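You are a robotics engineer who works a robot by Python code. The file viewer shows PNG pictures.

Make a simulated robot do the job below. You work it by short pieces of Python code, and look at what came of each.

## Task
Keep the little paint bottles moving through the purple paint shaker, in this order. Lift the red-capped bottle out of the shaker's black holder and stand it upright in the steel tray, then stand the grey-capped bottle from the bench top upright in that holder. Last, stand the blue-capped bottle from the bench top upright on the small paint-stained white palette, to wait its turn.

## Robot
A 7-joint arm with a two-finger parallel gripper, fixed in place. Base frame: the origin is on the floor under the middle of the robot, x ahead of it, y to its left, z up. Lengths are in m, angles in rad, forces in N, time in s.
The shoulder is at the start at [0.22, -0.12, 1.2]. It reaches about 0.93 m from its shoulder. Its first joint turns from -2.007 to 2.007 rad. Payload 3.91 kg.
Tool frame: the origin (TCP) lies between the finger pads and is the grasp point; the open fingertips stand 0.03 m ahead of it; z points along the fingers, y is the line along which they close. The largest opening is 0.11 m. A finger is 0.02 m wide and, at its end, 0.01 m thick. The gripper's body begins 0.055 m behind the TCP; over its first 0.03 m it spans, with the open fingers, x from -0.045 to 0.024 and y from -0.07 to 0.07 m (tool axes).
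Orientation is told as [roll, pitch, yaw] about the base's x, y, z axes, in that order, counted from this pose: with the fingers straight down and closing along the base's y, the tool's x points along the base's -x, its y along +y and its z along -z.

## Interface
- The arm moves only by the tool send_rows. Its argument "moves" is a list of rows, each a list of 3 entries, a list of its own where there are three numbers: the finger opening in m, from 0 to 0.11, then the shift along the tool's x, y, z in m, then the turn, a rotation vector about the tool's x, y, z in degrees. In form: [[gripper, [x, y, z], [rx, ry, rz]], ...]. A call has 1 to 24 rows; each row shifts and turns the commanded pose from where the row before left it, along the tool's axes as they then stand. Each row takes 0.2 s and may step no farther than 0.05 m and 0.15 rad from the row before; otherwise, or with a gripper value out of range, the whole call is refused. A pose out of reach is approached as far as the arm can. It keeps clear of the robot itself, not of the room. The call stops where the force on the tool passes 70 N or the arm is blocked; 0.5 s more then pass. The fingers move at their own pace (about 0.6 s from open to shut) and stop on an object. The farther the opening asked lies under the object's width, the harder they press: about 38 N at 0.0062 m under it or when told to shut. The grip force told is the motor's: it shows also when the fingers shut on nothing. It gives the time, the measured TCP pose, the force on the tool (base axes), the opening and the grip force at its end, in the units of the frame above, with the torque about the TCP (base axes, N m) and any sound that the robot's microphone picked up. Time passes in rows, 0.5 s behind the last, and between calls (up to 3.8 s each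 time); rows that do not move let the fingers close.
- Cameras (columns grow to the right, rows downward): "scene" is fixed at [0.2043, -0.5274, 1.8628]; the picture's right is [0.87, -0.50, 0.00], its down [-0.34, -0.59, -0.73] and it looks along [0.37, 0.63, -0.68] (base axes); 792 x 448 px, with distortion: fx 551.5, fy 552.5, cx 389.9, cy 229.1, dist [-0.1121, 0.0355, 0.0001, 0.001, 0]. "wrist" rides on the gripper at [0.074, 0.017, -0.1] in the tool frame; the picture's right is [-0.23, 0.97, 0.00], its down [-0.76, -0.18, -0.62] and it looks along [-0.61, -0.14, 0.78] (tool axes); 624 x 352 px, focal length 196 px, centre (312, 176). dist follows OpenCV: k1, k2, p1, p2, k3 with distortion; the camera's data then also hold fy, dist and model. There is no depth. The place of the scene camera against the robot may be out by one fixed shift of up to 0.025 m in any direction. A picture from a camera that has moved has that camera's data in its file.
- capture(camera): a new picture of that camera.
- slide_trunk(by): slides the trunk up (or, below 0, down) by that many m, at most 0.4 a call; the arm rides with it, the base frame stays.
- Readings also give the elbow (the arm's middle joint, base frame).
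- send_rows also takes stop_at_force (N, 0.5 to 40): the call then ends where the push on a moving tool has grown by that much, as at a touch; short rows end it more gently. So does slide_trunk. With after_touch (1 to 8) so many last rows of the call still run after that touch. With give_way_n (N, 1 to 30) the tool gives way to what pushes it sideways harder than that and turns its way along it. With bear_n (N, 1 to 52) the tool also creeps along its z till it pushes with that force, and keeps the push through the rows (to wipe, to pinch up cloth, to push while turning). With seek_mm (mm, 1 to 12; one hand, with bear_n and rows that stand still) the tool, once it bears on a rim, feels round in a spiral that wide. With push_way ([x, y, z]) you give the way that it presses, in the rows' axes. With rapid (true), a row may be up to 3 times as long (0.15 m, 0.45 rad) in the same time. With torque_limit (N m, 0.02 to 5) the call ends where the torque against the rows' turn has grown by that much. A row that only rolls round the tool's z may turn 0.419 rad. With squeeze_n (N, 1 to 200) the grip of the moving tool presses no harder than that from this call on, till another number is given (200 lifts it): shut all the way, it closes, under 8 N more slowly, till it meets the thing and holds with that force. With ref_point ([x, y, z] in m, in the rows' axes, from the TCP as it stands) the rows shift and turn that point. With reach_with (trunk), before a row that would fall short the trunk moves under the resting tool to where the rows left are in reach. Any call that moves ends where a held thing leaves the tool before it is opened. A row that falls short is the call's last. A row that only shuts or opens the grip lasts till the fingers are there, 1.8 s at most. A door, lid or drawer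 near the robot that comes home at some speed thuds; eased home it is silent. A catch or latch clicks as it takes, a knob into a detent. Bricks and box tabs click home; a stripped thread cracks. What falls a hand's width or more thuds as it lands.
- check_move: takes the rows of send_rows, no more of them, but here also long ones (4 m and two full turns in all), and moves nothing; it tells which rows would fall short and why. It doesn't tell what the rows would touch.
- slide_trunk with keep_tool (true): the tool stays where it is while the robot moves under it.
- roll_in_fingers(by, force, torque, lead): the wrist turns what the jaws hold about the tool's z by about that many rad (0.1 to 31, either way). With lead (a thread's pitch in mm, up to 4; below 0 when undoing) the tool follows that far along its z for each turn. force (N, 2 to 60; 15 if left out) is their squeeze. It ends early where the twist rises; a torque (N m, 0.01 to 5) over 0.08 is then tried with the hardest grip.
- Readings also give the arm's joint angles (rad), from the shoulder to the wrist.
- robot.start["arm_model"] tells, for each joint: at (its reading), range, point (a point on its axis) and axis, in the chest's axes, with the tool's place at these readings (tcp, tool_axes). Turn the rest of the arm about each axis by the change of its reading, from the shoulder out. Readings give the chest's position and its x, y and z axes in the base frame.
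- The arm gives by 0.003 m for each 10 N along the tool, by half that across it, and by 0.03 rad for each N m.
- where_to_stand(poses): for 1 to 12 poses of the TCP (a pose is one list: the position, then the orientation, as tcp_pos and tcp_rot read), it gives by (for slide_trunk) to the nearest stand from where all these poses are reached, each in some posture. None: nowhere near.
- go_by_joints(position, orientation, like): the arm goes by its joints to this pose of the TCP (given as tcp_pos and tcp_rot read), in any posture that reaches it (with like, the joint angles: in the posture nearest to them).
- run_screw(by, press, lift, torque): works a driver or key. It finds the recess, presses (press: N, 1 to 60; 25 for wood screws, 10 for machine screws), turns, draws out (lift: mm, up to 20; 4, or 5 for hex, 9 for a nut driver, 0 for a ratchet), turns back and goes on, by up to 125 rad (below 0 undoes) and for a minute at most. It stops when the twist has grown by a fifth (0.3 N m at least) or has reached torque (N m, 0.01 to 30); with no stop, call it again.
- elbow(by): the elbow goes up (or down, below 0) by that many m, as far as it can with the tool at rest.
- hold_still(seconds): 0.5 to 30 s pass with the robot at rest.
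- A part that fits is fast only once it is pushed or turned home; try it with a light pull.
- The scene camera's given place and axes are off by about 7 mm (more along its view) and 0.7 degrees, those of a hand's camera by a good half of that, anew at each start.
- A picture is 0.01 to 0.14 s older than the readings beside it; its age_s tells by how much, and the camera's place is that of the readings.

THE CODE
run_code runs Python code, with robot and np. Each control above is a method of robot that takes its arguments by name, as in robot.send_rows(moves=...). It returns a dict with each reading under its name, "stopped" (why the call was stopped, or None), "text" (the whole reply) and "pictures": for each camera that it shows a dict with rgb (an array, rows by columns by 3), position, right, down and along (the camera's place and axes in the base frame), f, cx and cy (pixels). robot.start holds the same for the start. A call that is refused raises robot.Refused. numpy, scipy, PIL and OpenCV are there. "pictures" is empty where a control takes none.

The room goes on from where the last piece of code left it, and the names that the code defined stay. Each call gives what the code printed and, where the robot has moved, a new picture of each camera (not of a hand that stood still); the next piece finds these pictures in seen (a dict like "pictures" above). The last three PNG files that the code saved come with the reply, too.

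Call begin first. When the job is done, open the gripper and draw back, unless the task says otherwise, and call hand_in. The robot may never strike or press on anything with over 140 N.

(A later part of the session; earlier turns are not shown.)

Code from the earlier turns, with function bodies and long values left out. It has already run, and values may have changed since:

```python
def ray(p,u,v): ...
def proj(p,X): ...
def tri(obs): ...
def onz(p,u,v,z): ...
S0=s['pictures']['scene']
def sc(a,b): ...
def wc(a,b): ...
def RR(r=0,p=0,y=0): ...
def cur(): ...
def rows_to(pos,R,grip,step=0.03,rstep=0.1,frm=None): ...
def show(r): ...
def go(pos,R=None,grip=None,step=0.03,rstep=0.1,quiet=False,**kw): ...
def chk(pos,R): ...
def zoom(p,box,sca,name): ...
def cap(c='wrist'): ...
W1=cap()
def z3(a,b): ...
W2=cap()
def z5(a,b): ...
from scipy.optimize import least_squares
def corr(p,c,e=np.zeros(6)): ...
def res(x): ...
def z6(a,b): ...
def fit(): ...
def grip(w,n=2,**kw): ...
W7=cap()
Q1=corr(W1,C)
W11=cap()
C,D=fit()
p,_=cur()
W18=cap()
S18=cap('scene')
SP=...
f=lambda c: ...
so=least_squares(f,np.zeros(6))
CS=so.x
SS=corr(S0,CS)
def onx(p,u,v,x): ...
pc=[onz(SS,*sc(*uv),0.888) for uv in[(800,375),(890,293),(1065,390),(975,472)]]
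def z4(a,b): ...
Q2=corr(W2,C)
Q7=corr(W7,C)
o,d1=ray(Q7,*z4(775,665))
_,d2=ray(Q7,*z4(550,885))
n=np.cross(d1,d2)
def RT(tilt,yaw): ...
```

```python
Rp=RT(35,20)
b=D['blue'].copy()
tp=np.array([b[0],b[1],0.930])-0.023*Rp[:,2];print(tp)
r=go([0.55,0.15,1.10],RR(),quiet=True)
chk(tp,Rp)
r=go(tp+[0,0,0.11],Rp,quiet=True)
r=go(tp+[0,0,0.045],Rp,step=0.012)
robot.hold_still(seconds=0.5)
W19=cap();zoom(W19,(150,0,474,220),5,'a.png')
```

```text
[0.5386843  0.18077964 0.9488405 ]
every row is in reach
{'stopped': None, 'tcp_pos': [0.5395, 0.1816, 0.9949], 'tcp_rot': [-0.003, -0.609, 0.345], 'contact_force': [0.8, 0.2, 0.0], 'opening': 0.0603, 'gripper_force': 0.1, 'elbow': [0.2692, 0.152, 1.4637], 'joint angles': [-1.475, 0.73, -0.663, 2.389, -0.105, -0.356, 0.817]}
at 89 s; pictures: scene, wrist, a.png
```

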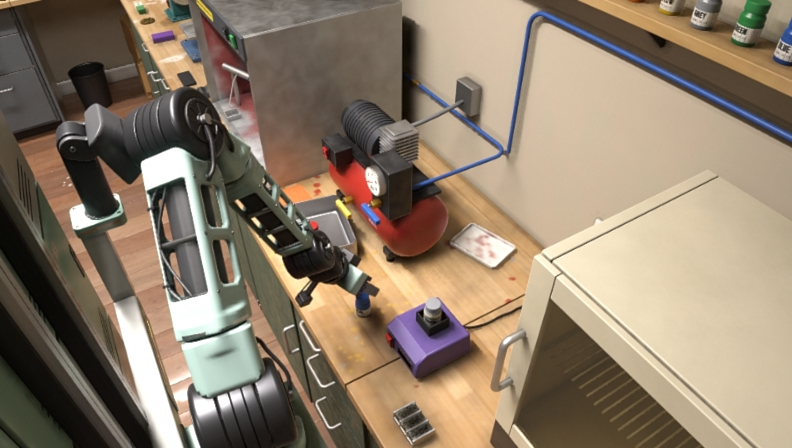

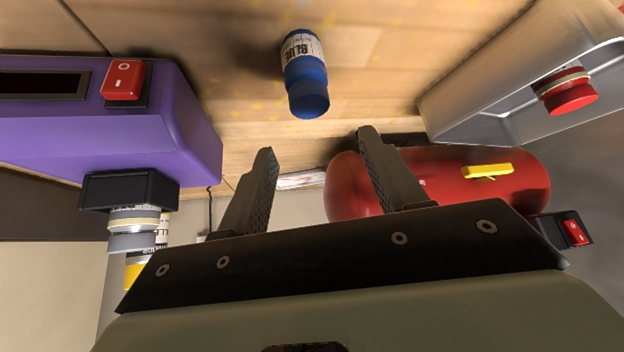

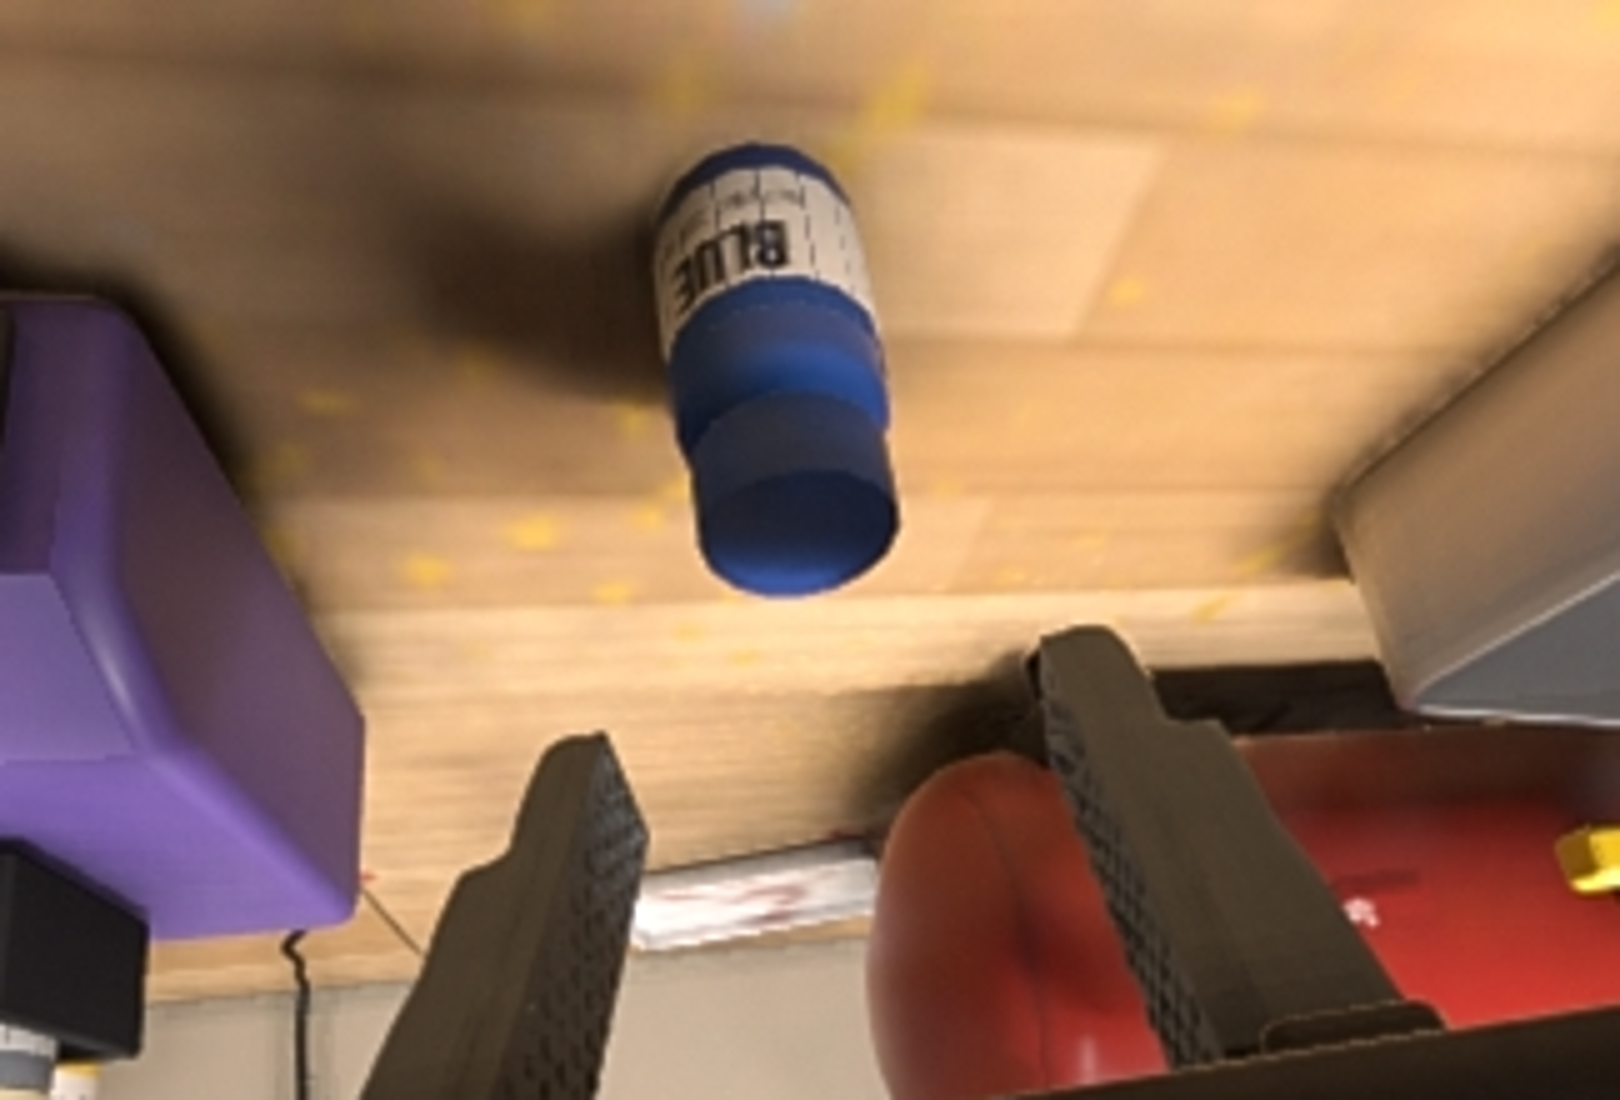

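```python
Q=corr(W19,C)
b2,e=tri([(Q,*z5(799,533)),(corr(W11,C),*z5(1027,884)),(Q1,*z3(1076,215))]);print(b2,e,(proj(Q,b)-[150-.4,-.4])*5)
print('cap front top/bottom',(proj(Q,b+[-.0145,-.004,0])-[150-.4,-.4])*5,(proj(Q,b+[-.0145,-.004,-.012])-[150-.4,-.4])*5)
print('yellow',onz(Q1,*z3(785,667),0.88),onz(Q2,*z5(590,1042),0.88))
tp=np.array([b2[0],b2[1],b2[2]-0.0065])-0.023*Rp[:,2];print(tp)
r=go(tp,Rp,step=0.008,stop_at_force=6)
W20=cap();zoom(W20,(200,40,440,220),6,'a.png')
S20=cap('scene');zoom(S20,(300,240,420,350),8,'b.png')
```

```text
[0.5507 0.1853 0.9383] [0.001, 0.001, 0.0005] [793.28419008 521.36442521]
cap front top/bottom [778.33924803 451.06723394] [767.86966912 380.20153033]
yellow [ 0.8961 -0.1159  0.88  ] [ 0.8914 -0.1123  0.88  ]
[0.53830333 0.18078798 0.9506405 ]
{'stopped': None, 'tcp_pos': [0.538, 0.1795, 0.9527], 'tcp_rot': [-0.005, -0.612, 0.353], 'contact_force': [0.4, -1.0, 0.1], 'opening': 0.0603, 'gripper_force': 0.0, 'elbow': [0.3022, 0.1736, 1.4346], 'joint angles': [-1.365, 0.824, -0.522, 2.379, 0.045, -0.466, 0.684]}
at 91 s; pictures: scene, wrist, a.png, b.png
```

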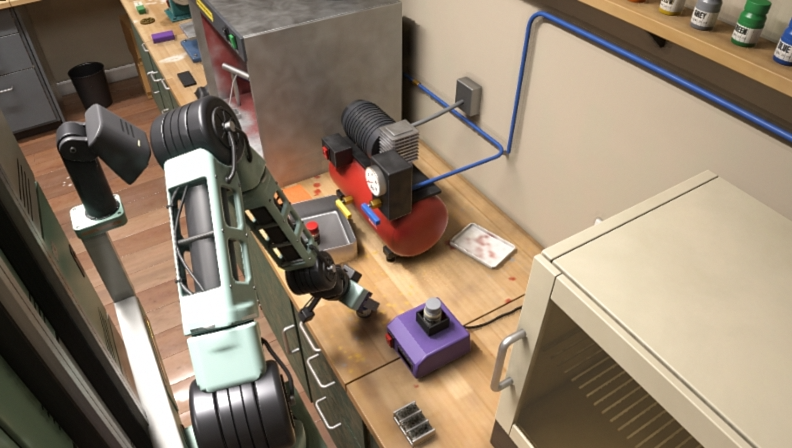

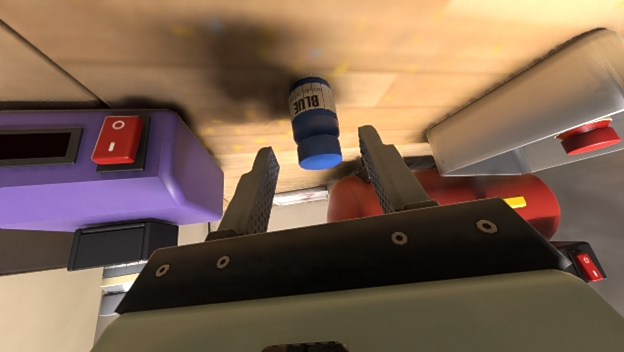

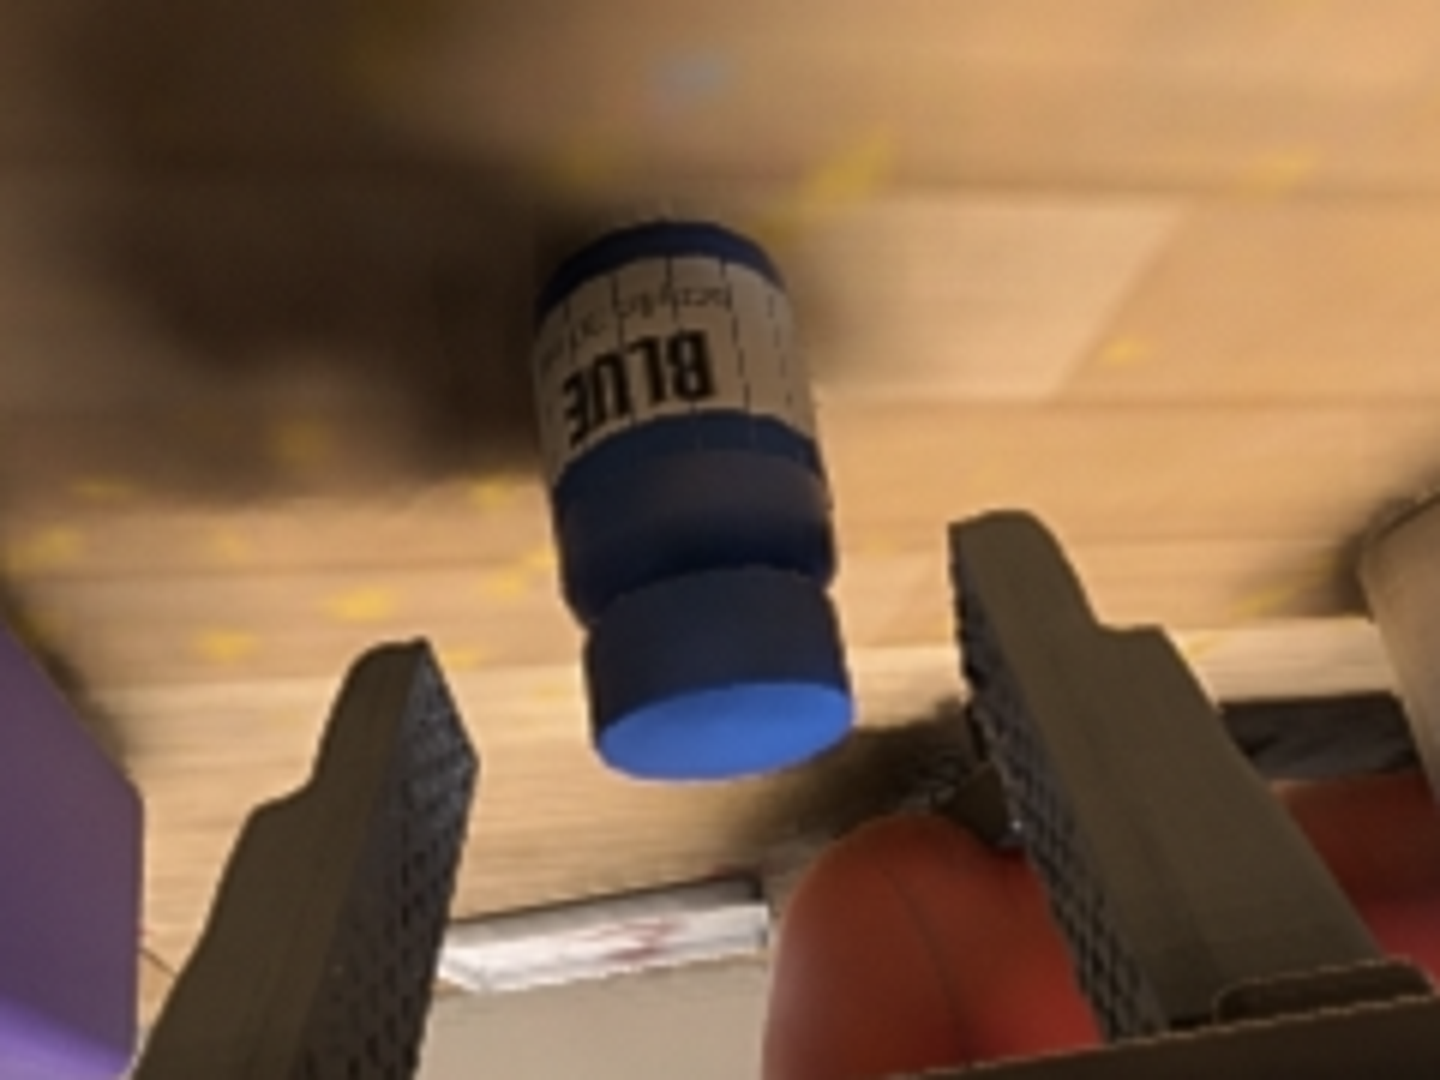

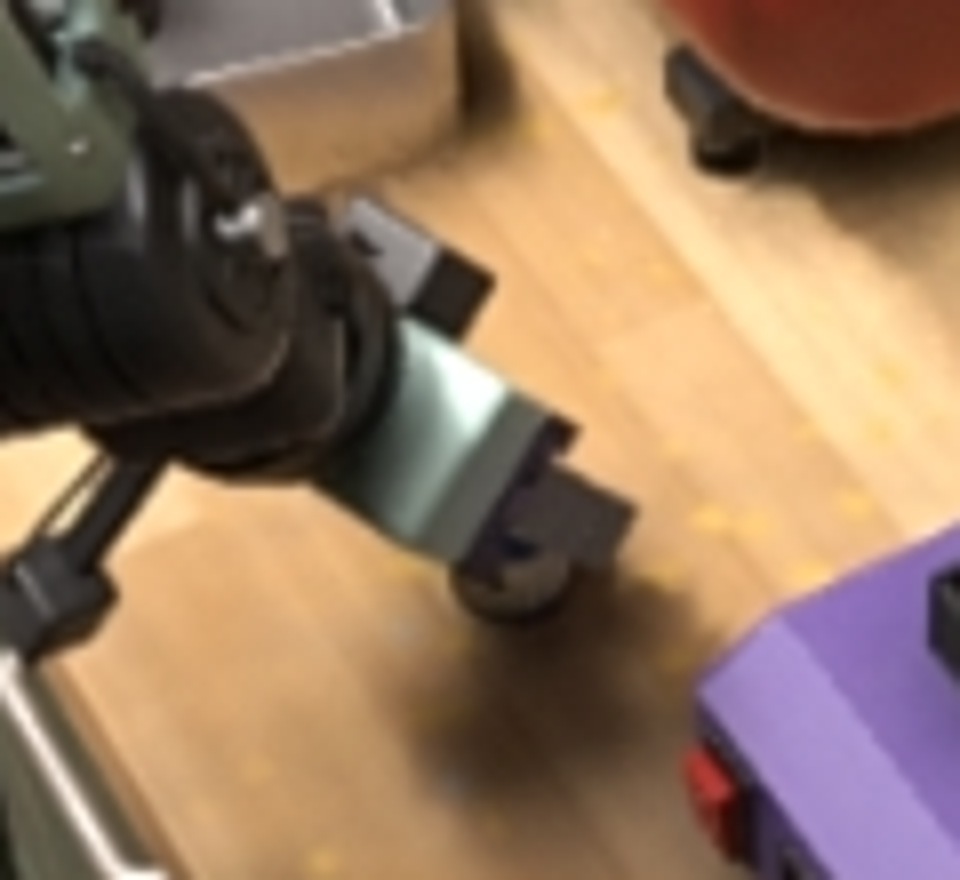

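```python
r=go([0.538,0.1813,0.9497],Rp,step=0.002)
r=grip(0.0,4,squeeze_n=18)
Rg=cur()[1];pg=cur()[0]
W21=cap();zoom(W21,(200,40,440,220),6,'a.png')
if 0.025<r['opening']<0.038:
    r=go(pg+[0,0,0.02],Rp,step=0.006,quiet=True)
    r=go(pg+[0,0,0.06],Rp,step=0.012)
W22=cap();zoom(W22,(200,40,440,220),6,'b.png')
```

```text
{'stopped': None, 'tcp_pos': [0.5379, 0.1814, 0.9483], 'tcp_rot': [0.007, -0.604, 0.35], 'contact_force': [0.1, -0.2, -0.7], 'opening': 0.0603, 'gripper_force': 0.1, 'elbow': [0.3014, 0.1724, 1.434], 'joint angles': [-1.351, 0.827, -0.51, 2.368, 0.038, -0.463, 0.689]}
{'stopped': None, 'tcp_pos': [0.5381, 0.1806, 0.9488], 'tcp_rot': [0.008, -0.605, 0.347], 'contact_force': [-0.6, -0.7, 1.0], 'opening': 0.0321, 'gripper_force': 18.0, 'elbow': [0.3046, 0.1688, 1.4329], 'joint angles': [-1.347, 0.826, -0.508, 2.37, 0.042, -0.468, 0.688]}
{'stopped': None, 'tcp_pos': [0.5359, 0.1795, 1.0092], 'tcp_rot': [-0.001, -0.609, 0.352], 'contact_force': [-0.1, -0.1, 0.1], 'opening': 0.0321, 'gripper_force': 18.0, 'elbow': [0.2791, 0.1289, 1.4834], 'joint angles': [-1.421, 0.649, -0.595, 2.41, 0.045, -0.332, 0.616]}
at 97 s; pictures: scene, wrist, a.png, b.png
```

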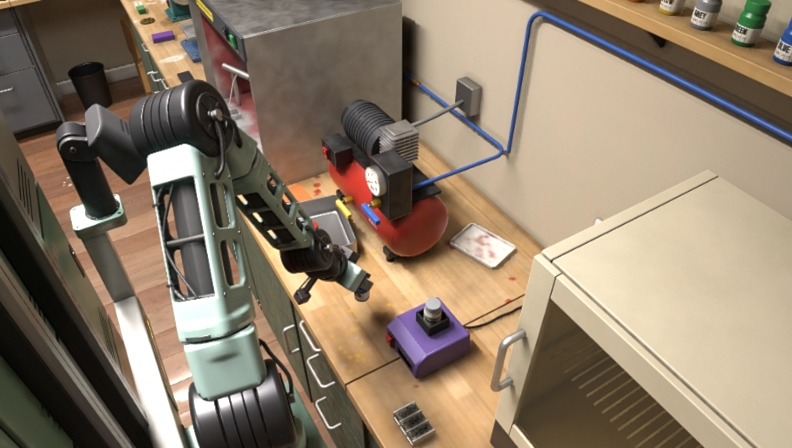

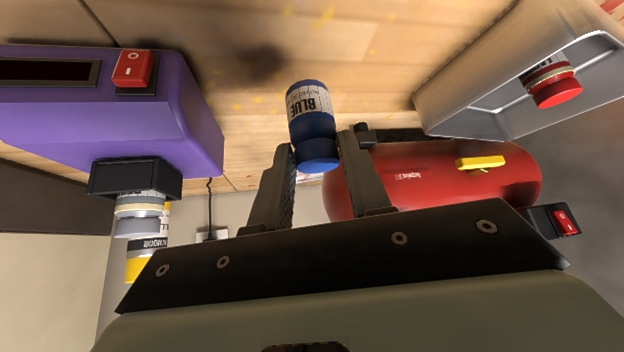

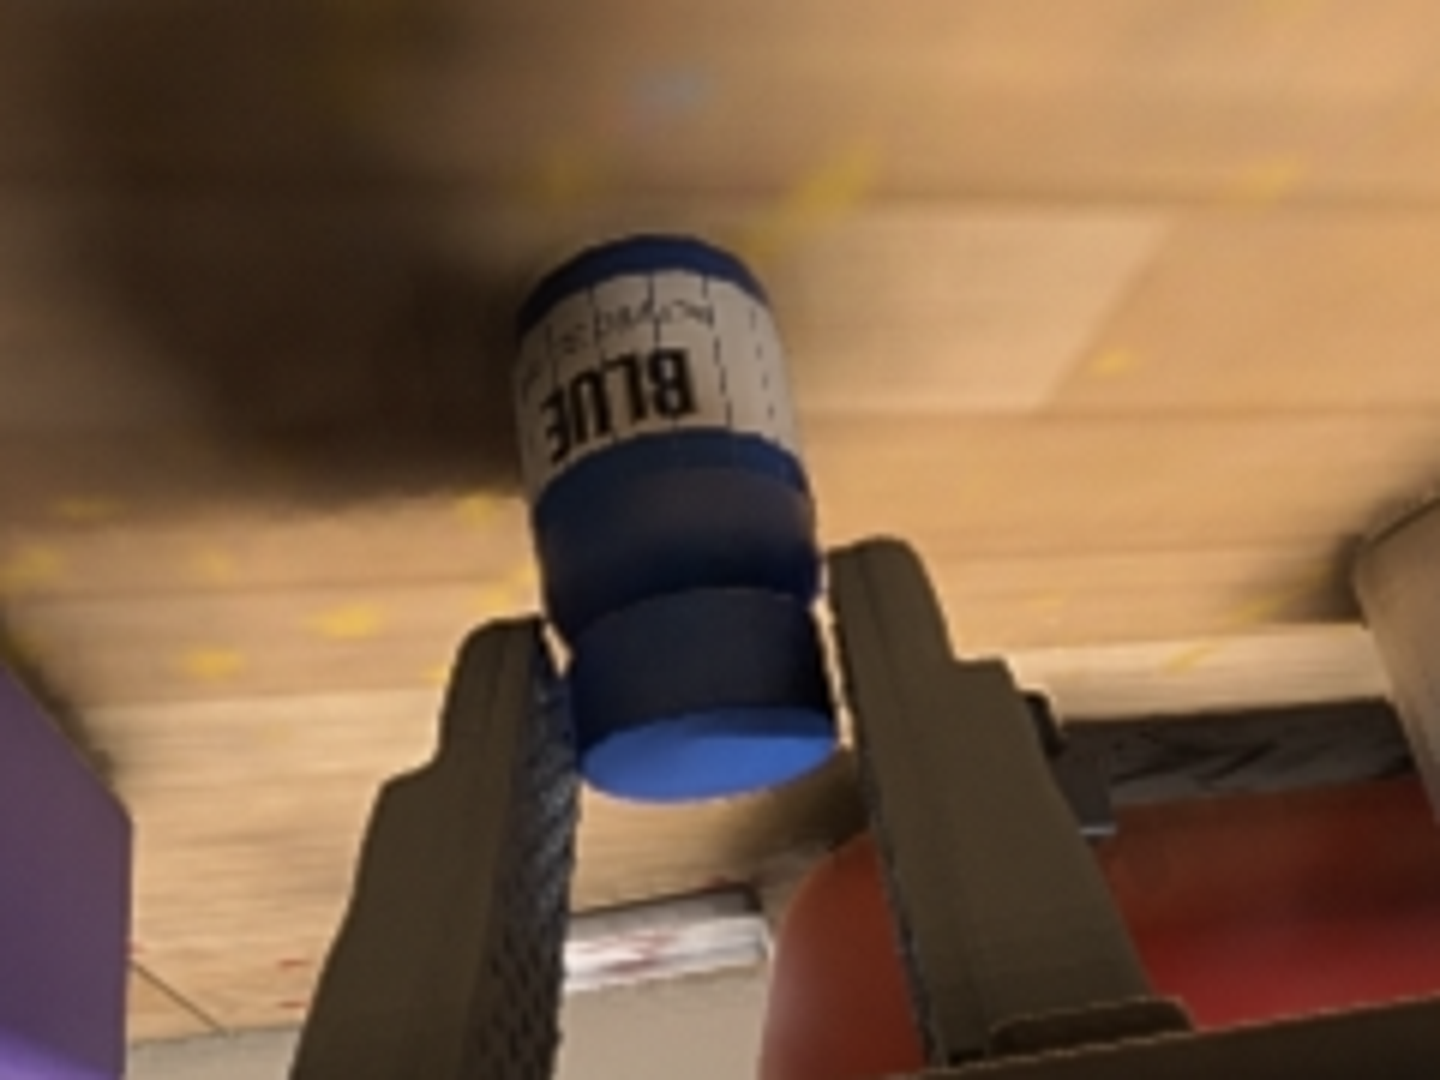

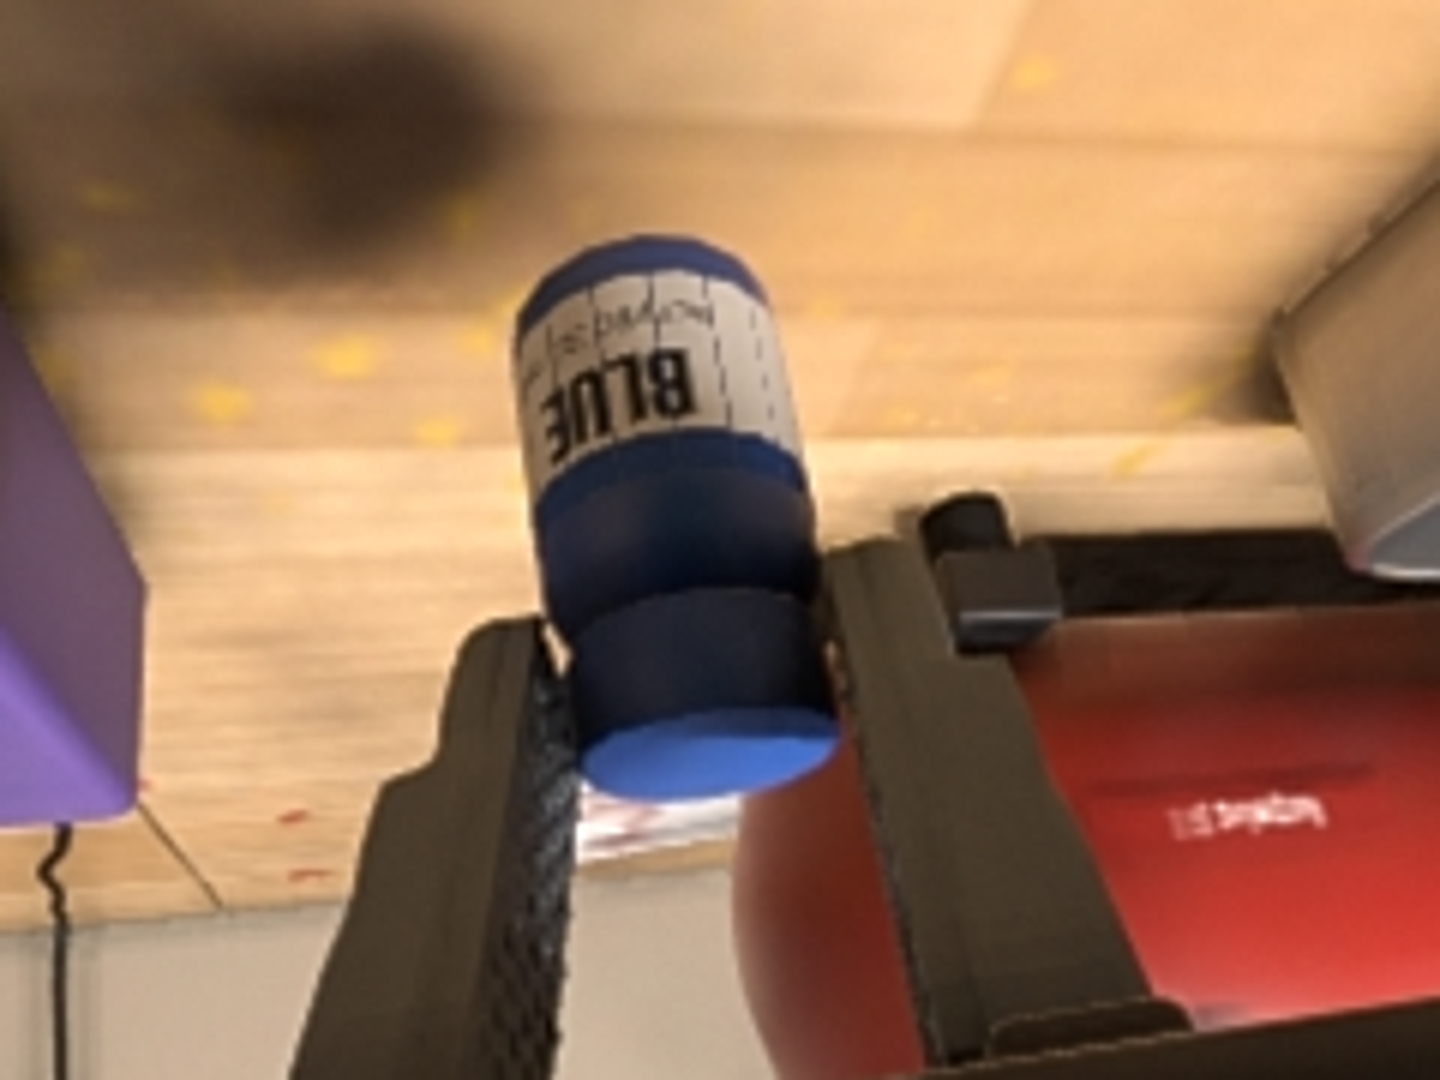

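```python
Rq=RT(35,33)
r=go([0.54,0.16,1.11],Rp,step=0.02,quiet=True)
r=go([0.62,0.125,1.12],Rp,step=0.02)
chk([0.76,0.125,1.12],Rq)
r=go([0.76,0.125,1.12],Rq,step=0.015)
```

```text
{'stopped': None, 'tcp_pos': [0.6226, 0.1253, 1.1208], 'tcp_rot': [0.006, -0.615, 0.34], 'contact_force': [0.4, -0.3, -0.2], 'opening': 0.0321, 'gripper_force': 18.2, 'elbow': [0.3101, 0.0063, 1.5498], 'joint angles': [-1.079, 0.318, -0.527, 2.3, -0.106, -0.033, 0.387]}
every row is in reach
{'stopped': None, 'tcp_pos': [0.76, 0.1231, 1.1192], 'tcp_rot': [0.002, -0.607, 0.574], 'contact_force': [-0.8, 0.3, -0.6], 'opening': 0.0321, 'gripper_force': 17.9, 'elbow': [0.4392, -0.0778, 1.5114], 'joint angles': [-0.134, 0.531, 0.326, 1.895, -0.307, 0.147, 0.082]}
at 103 s; pictures: scene, wrist
```

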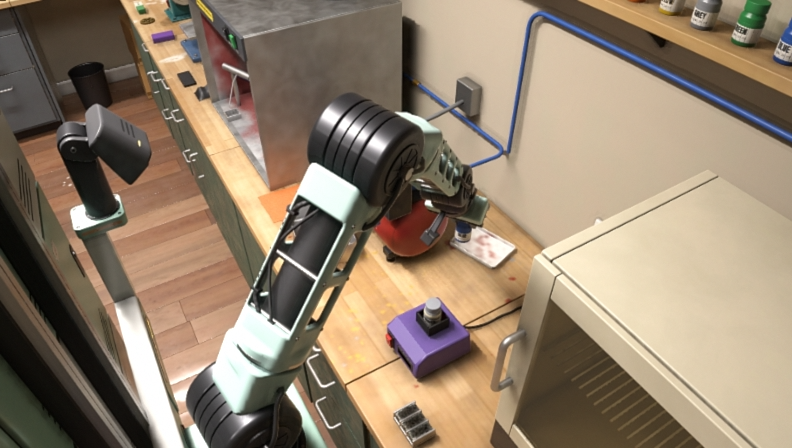

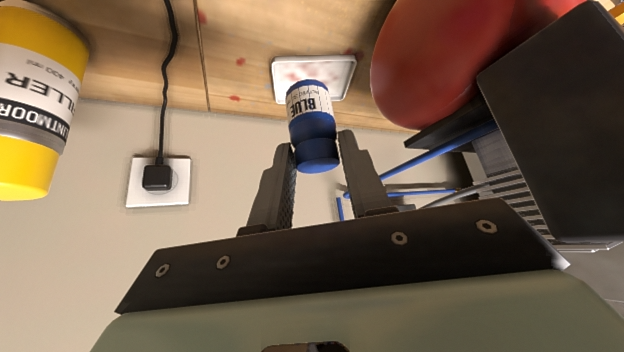

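```python
W23=seen['wrist'];Q=corr(W23,C)
print([onz(Q,*uv,0.888) for uv in[(271.5,58),(357,55),(343,100),(276,103)]])
chk([0.90,0.20,0.945],Rq)
r=go([0.86,0.15,1.05],Rq,step=0.015)
r=go([0.90,0.20,0.99],Rq,step=0.008,stop_at_force=6)
robot.hold_still(seconds=0.5)
W24=cap();zoom(W24,(150,0,474,220),5,'a.png')
S24=cap('scene');zoom(S24,(390,150,540,290),7,'b.png')
```

```text
[array([0.8815, 0.1367, 0.888 ]), array([0.8405, 0.2664, 0.888 ]), array([0.9423, 0.3006, 0.888 ]), array([0.9814, 0.1649, 0.888 ])]
every row is in reach
{'stopped': None, 'tcp_pos': [0.8604, 0.1502, 1.0508], 'tcp_rot': [-0.007, -0.609, 0.581], 'contact_force': [-0.1, 0.5, -1.3], 'opening': 0.0321, 'gripper_force': 18.3, 'elbow': [0.5226, -0.0577, 1.4204], 'joint angles': [-0.161, 0.859, 0.321, 1.504, -0.414, 0.223, 0.099]}
{'stopped': None, 'tcp_pos': [0.8958, 0.2001, 0.9902], 'tcp_rot': [-0.004, -0.615, 0.578], 'contact_force': [0.0, -0.1, -0.6], 'opening': 0.0321, 'gripper_force': 18.6, 'elbow': [0.5581, -0.0186, 1.3483], 'joint angles': [-0.265, 1.077, 0.281, 1.232, -0.41, 0.262, 0.113]}
at 111 s; pictures: scene, wrist, a.png, b.png
```

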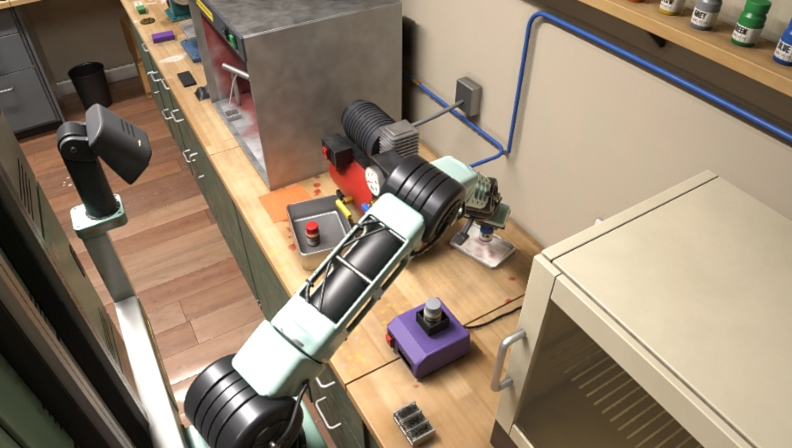

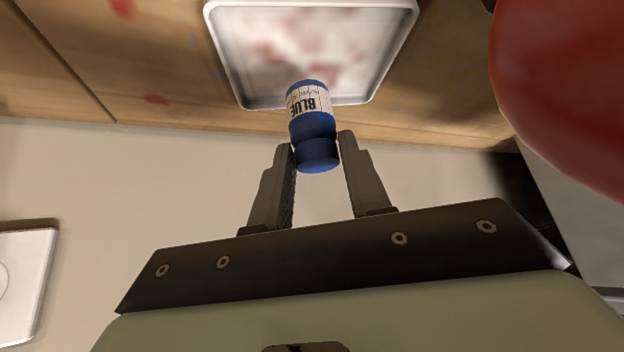

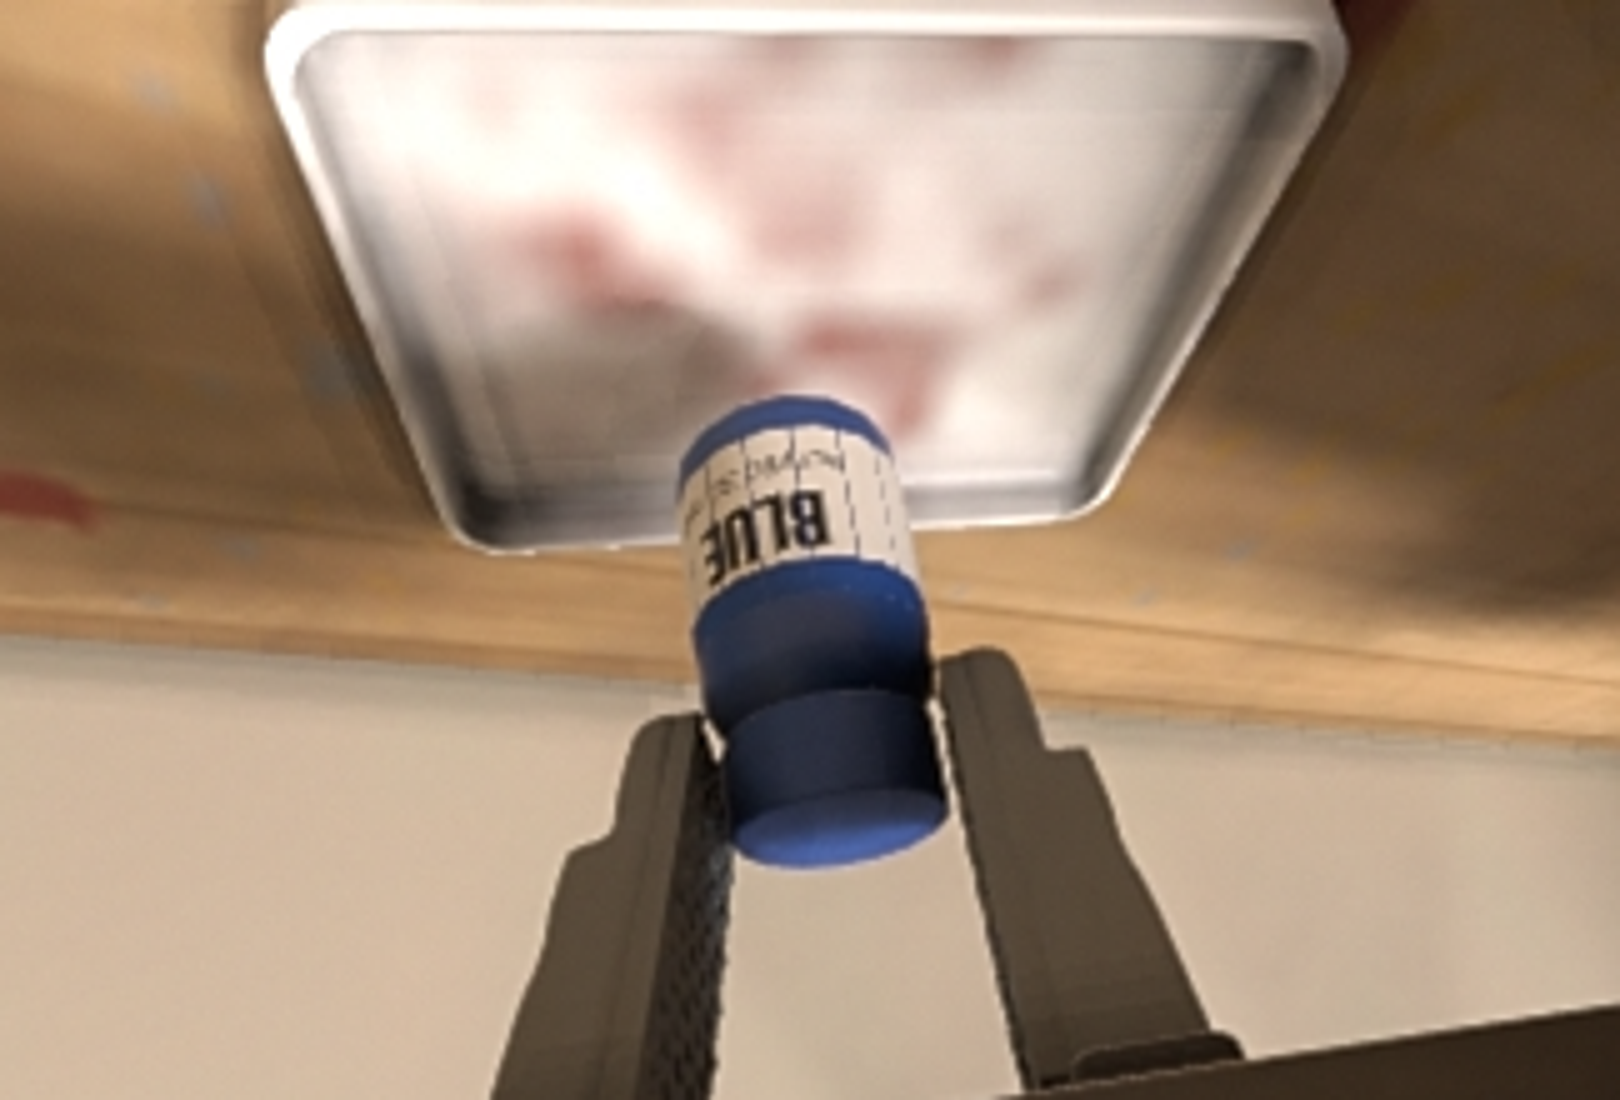

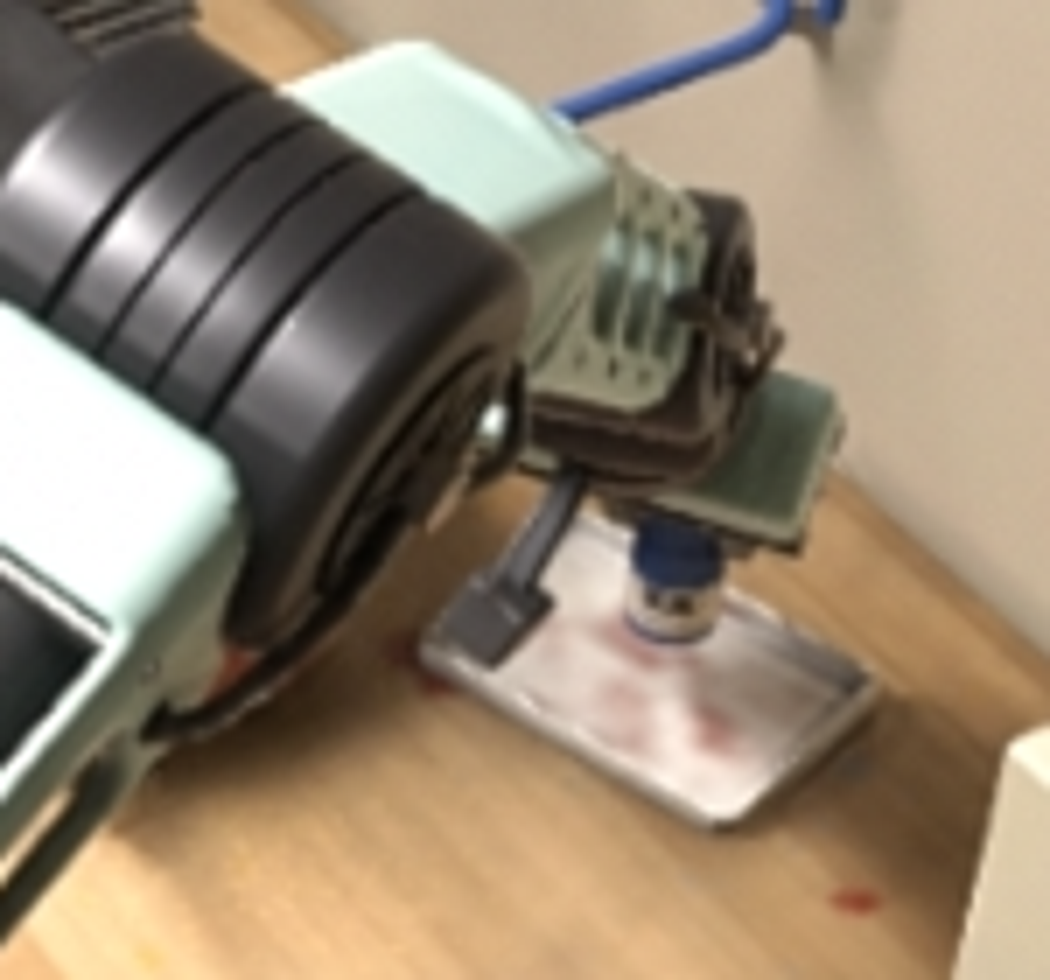

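```python
r=go([0.899,0.205,0.968],Rq,step=0.004,stop_at_force=4)
if not r['stopped']:
    r=go([0.899,0.205,0.942],Rq,step=0.0012,stop_at_force=3)
W25=cap();zoom(W25,(150,0,474,220),5,'a.png')
S25=cap('scene');zoom(S25,(390,150,540,290),7,'b.png')
```

```text
{'stopped': None, 'tcp_pos': [0.9015, 0.2051, 0.9673], 'tcp_rot': [0.01, -0.609, 0.572], 'contact_force': [-0.6, 0.7, -0.9], 'opening': 0.0321, 'gripper_force': 17.7, 'elbow': [0.5654, -0.0127, 1.3281], 'joint angles': [-0.269, 1.136, 0.288, 1.176, -0.408, 0.267, 0.101]}
{'stopped': "stopped in row 17: the force on the tool changed by as much as was asked; the commanded pose now lies on the row's line, as far along as the tool got", 'tcp_pos': [0.8993, 0.2059, 0.9537], 'tcp_rot': [0.002, -0.612, 0.576], 'contact_force': [-0.2, 0.5, 0.1], 'opening': 0.0321, 'gripper_force': 18.3, 'elbow': [0.5668, -0.0069, 1.3202], 'joint angles': [-0.288, 1.154, 0.262, 1.185, -0.41, 0.23, 0.117]}
at 116 s; pictures: scene, wrist, a.png, b.png
```

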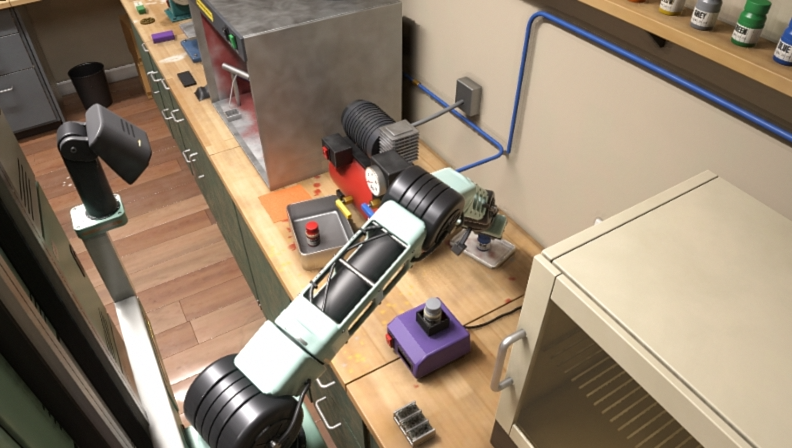

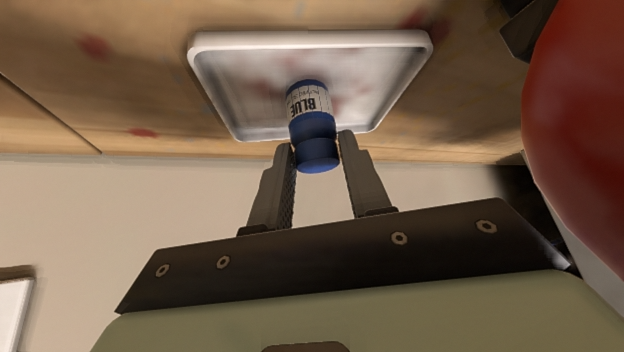

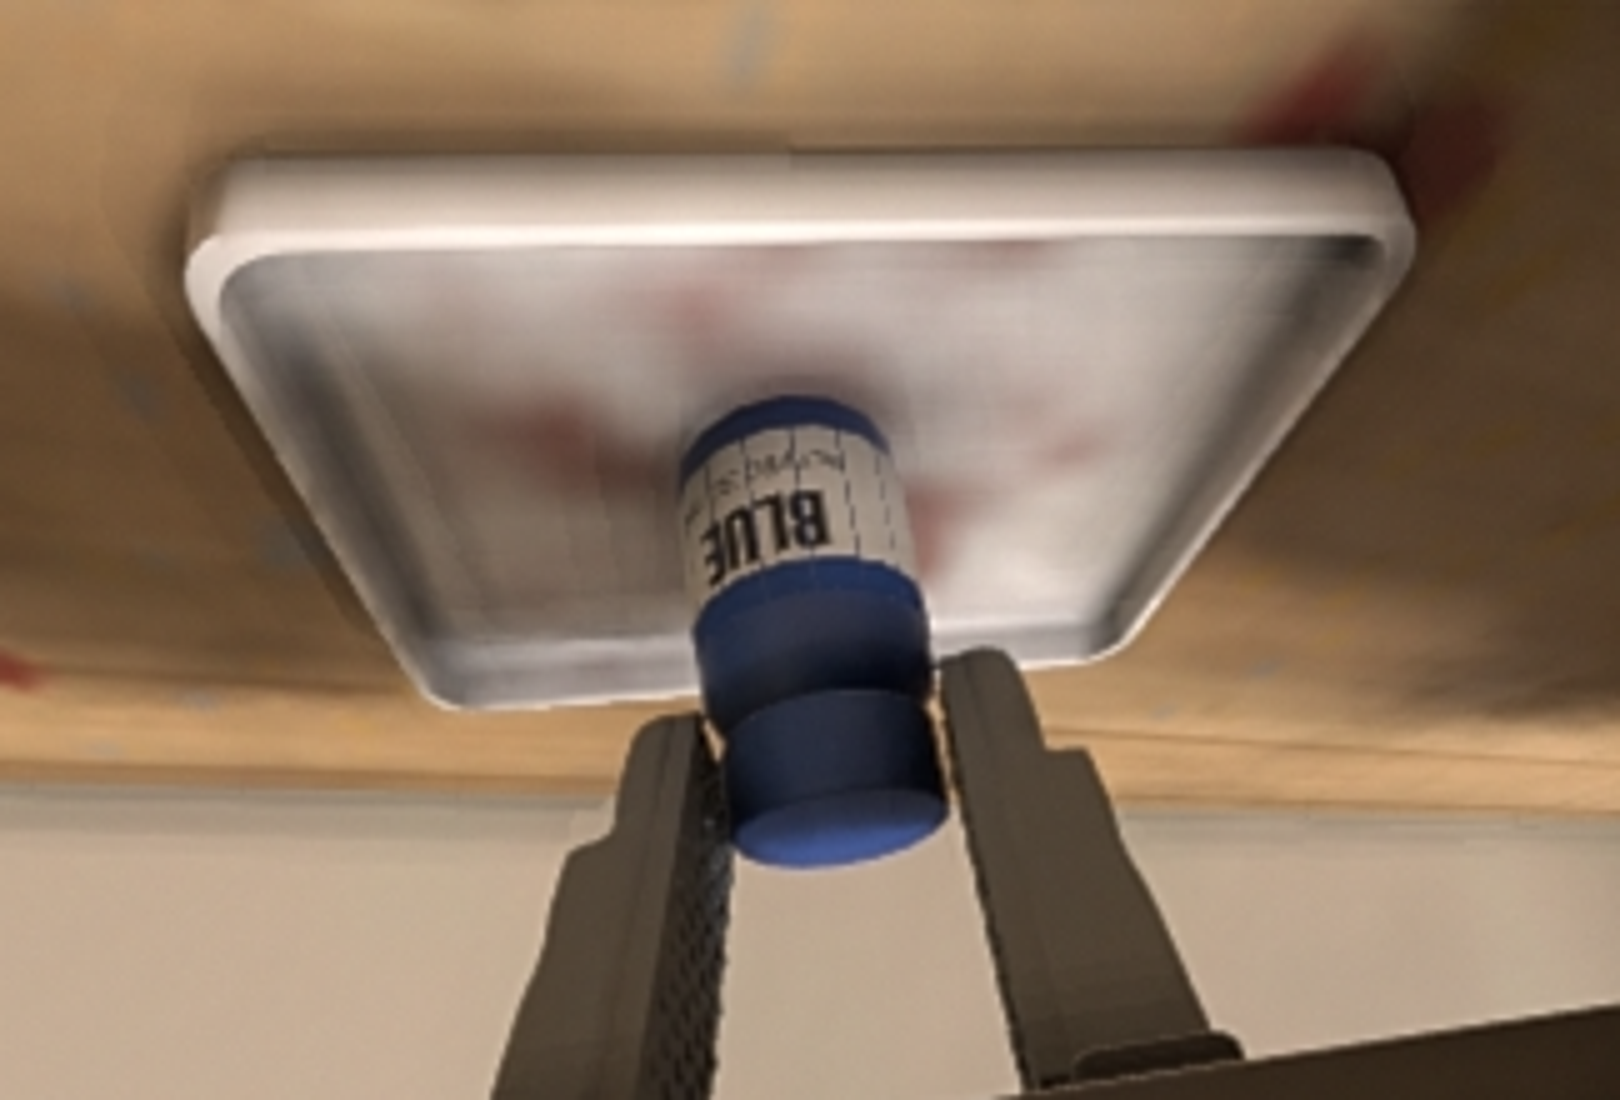

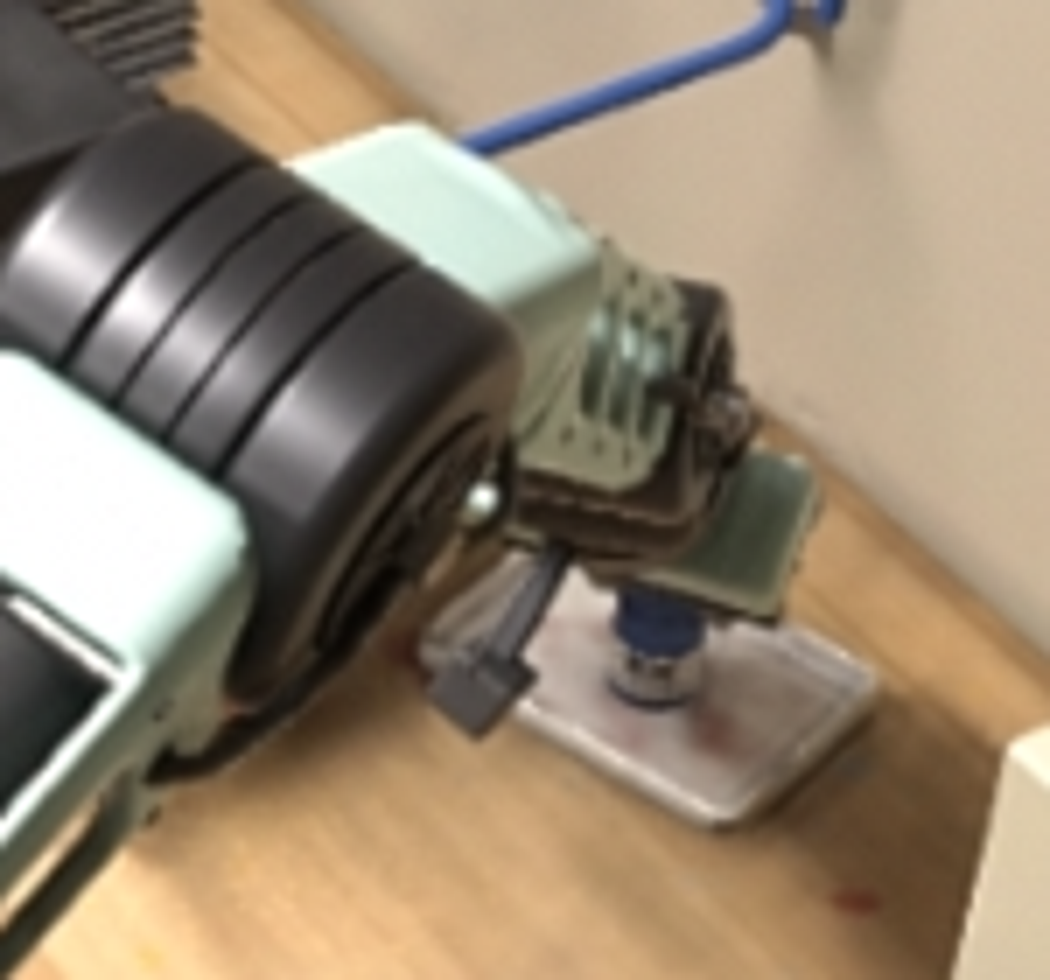

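```python
r=grip(0.039,3);r=grip(0.065,2)
p,_=cur()
r=go(p-0.045*Rq[:,2],Rq,step=0.008,quiet=True)
r=go([0.85,0.15,1.05],Rq,step=0.015)
W26=cap();zoom(W26,(150,0,474,220),5,'a.png')
```

```text
{'stopped': None, 'tcp_pos': [0.8995, 0.2057, 0.9533], 'tcp_rot': [0.0, -0.611, 0.578], 'contact_force': [-0.5, -0.4, -0.4], 'opening': 0.0543, 'gripper_force': 0.1, 'elbow': [0.5668, -0.0069, 1.3202], 'joint angles': [-0.288, 1.155, 0.26, 1.183, -0.41, 0.232, 0.115]}
{'stopped': None, 'tcp_pos': [0.8989, 0.2057, 0.9519], 'tcp_rot': [0.0, -0.611, 0.577], 'contact_force': [0.1, 0.0, -0.1], 'opening': 0.065, 'gripper_force': 0.1, 'elbow': [0.565, -0.0097, 1.322], 'joint angles': [-0.286, 1.155, 0.262, 1.182, -0.41, 0.234, 0.115]}
{'stopped': None, 'tcp_pos': [0.8505, 0.1508, 1.0483], 'tcp_rot': [0.002, -0.611, 0.577], 'contact_force': [0.1, 0.0, 0.1], 'opening': 0.065, 'gripper_force': 0.0, 'elbow': [0.5232, -0.055, 1.4236], 'joint angles': [-0.171, 0.845, 0.307, 1.543, -0.393, 0.194, 0.094]}
at 122 s; pictures: scene, wrist, a.png
```

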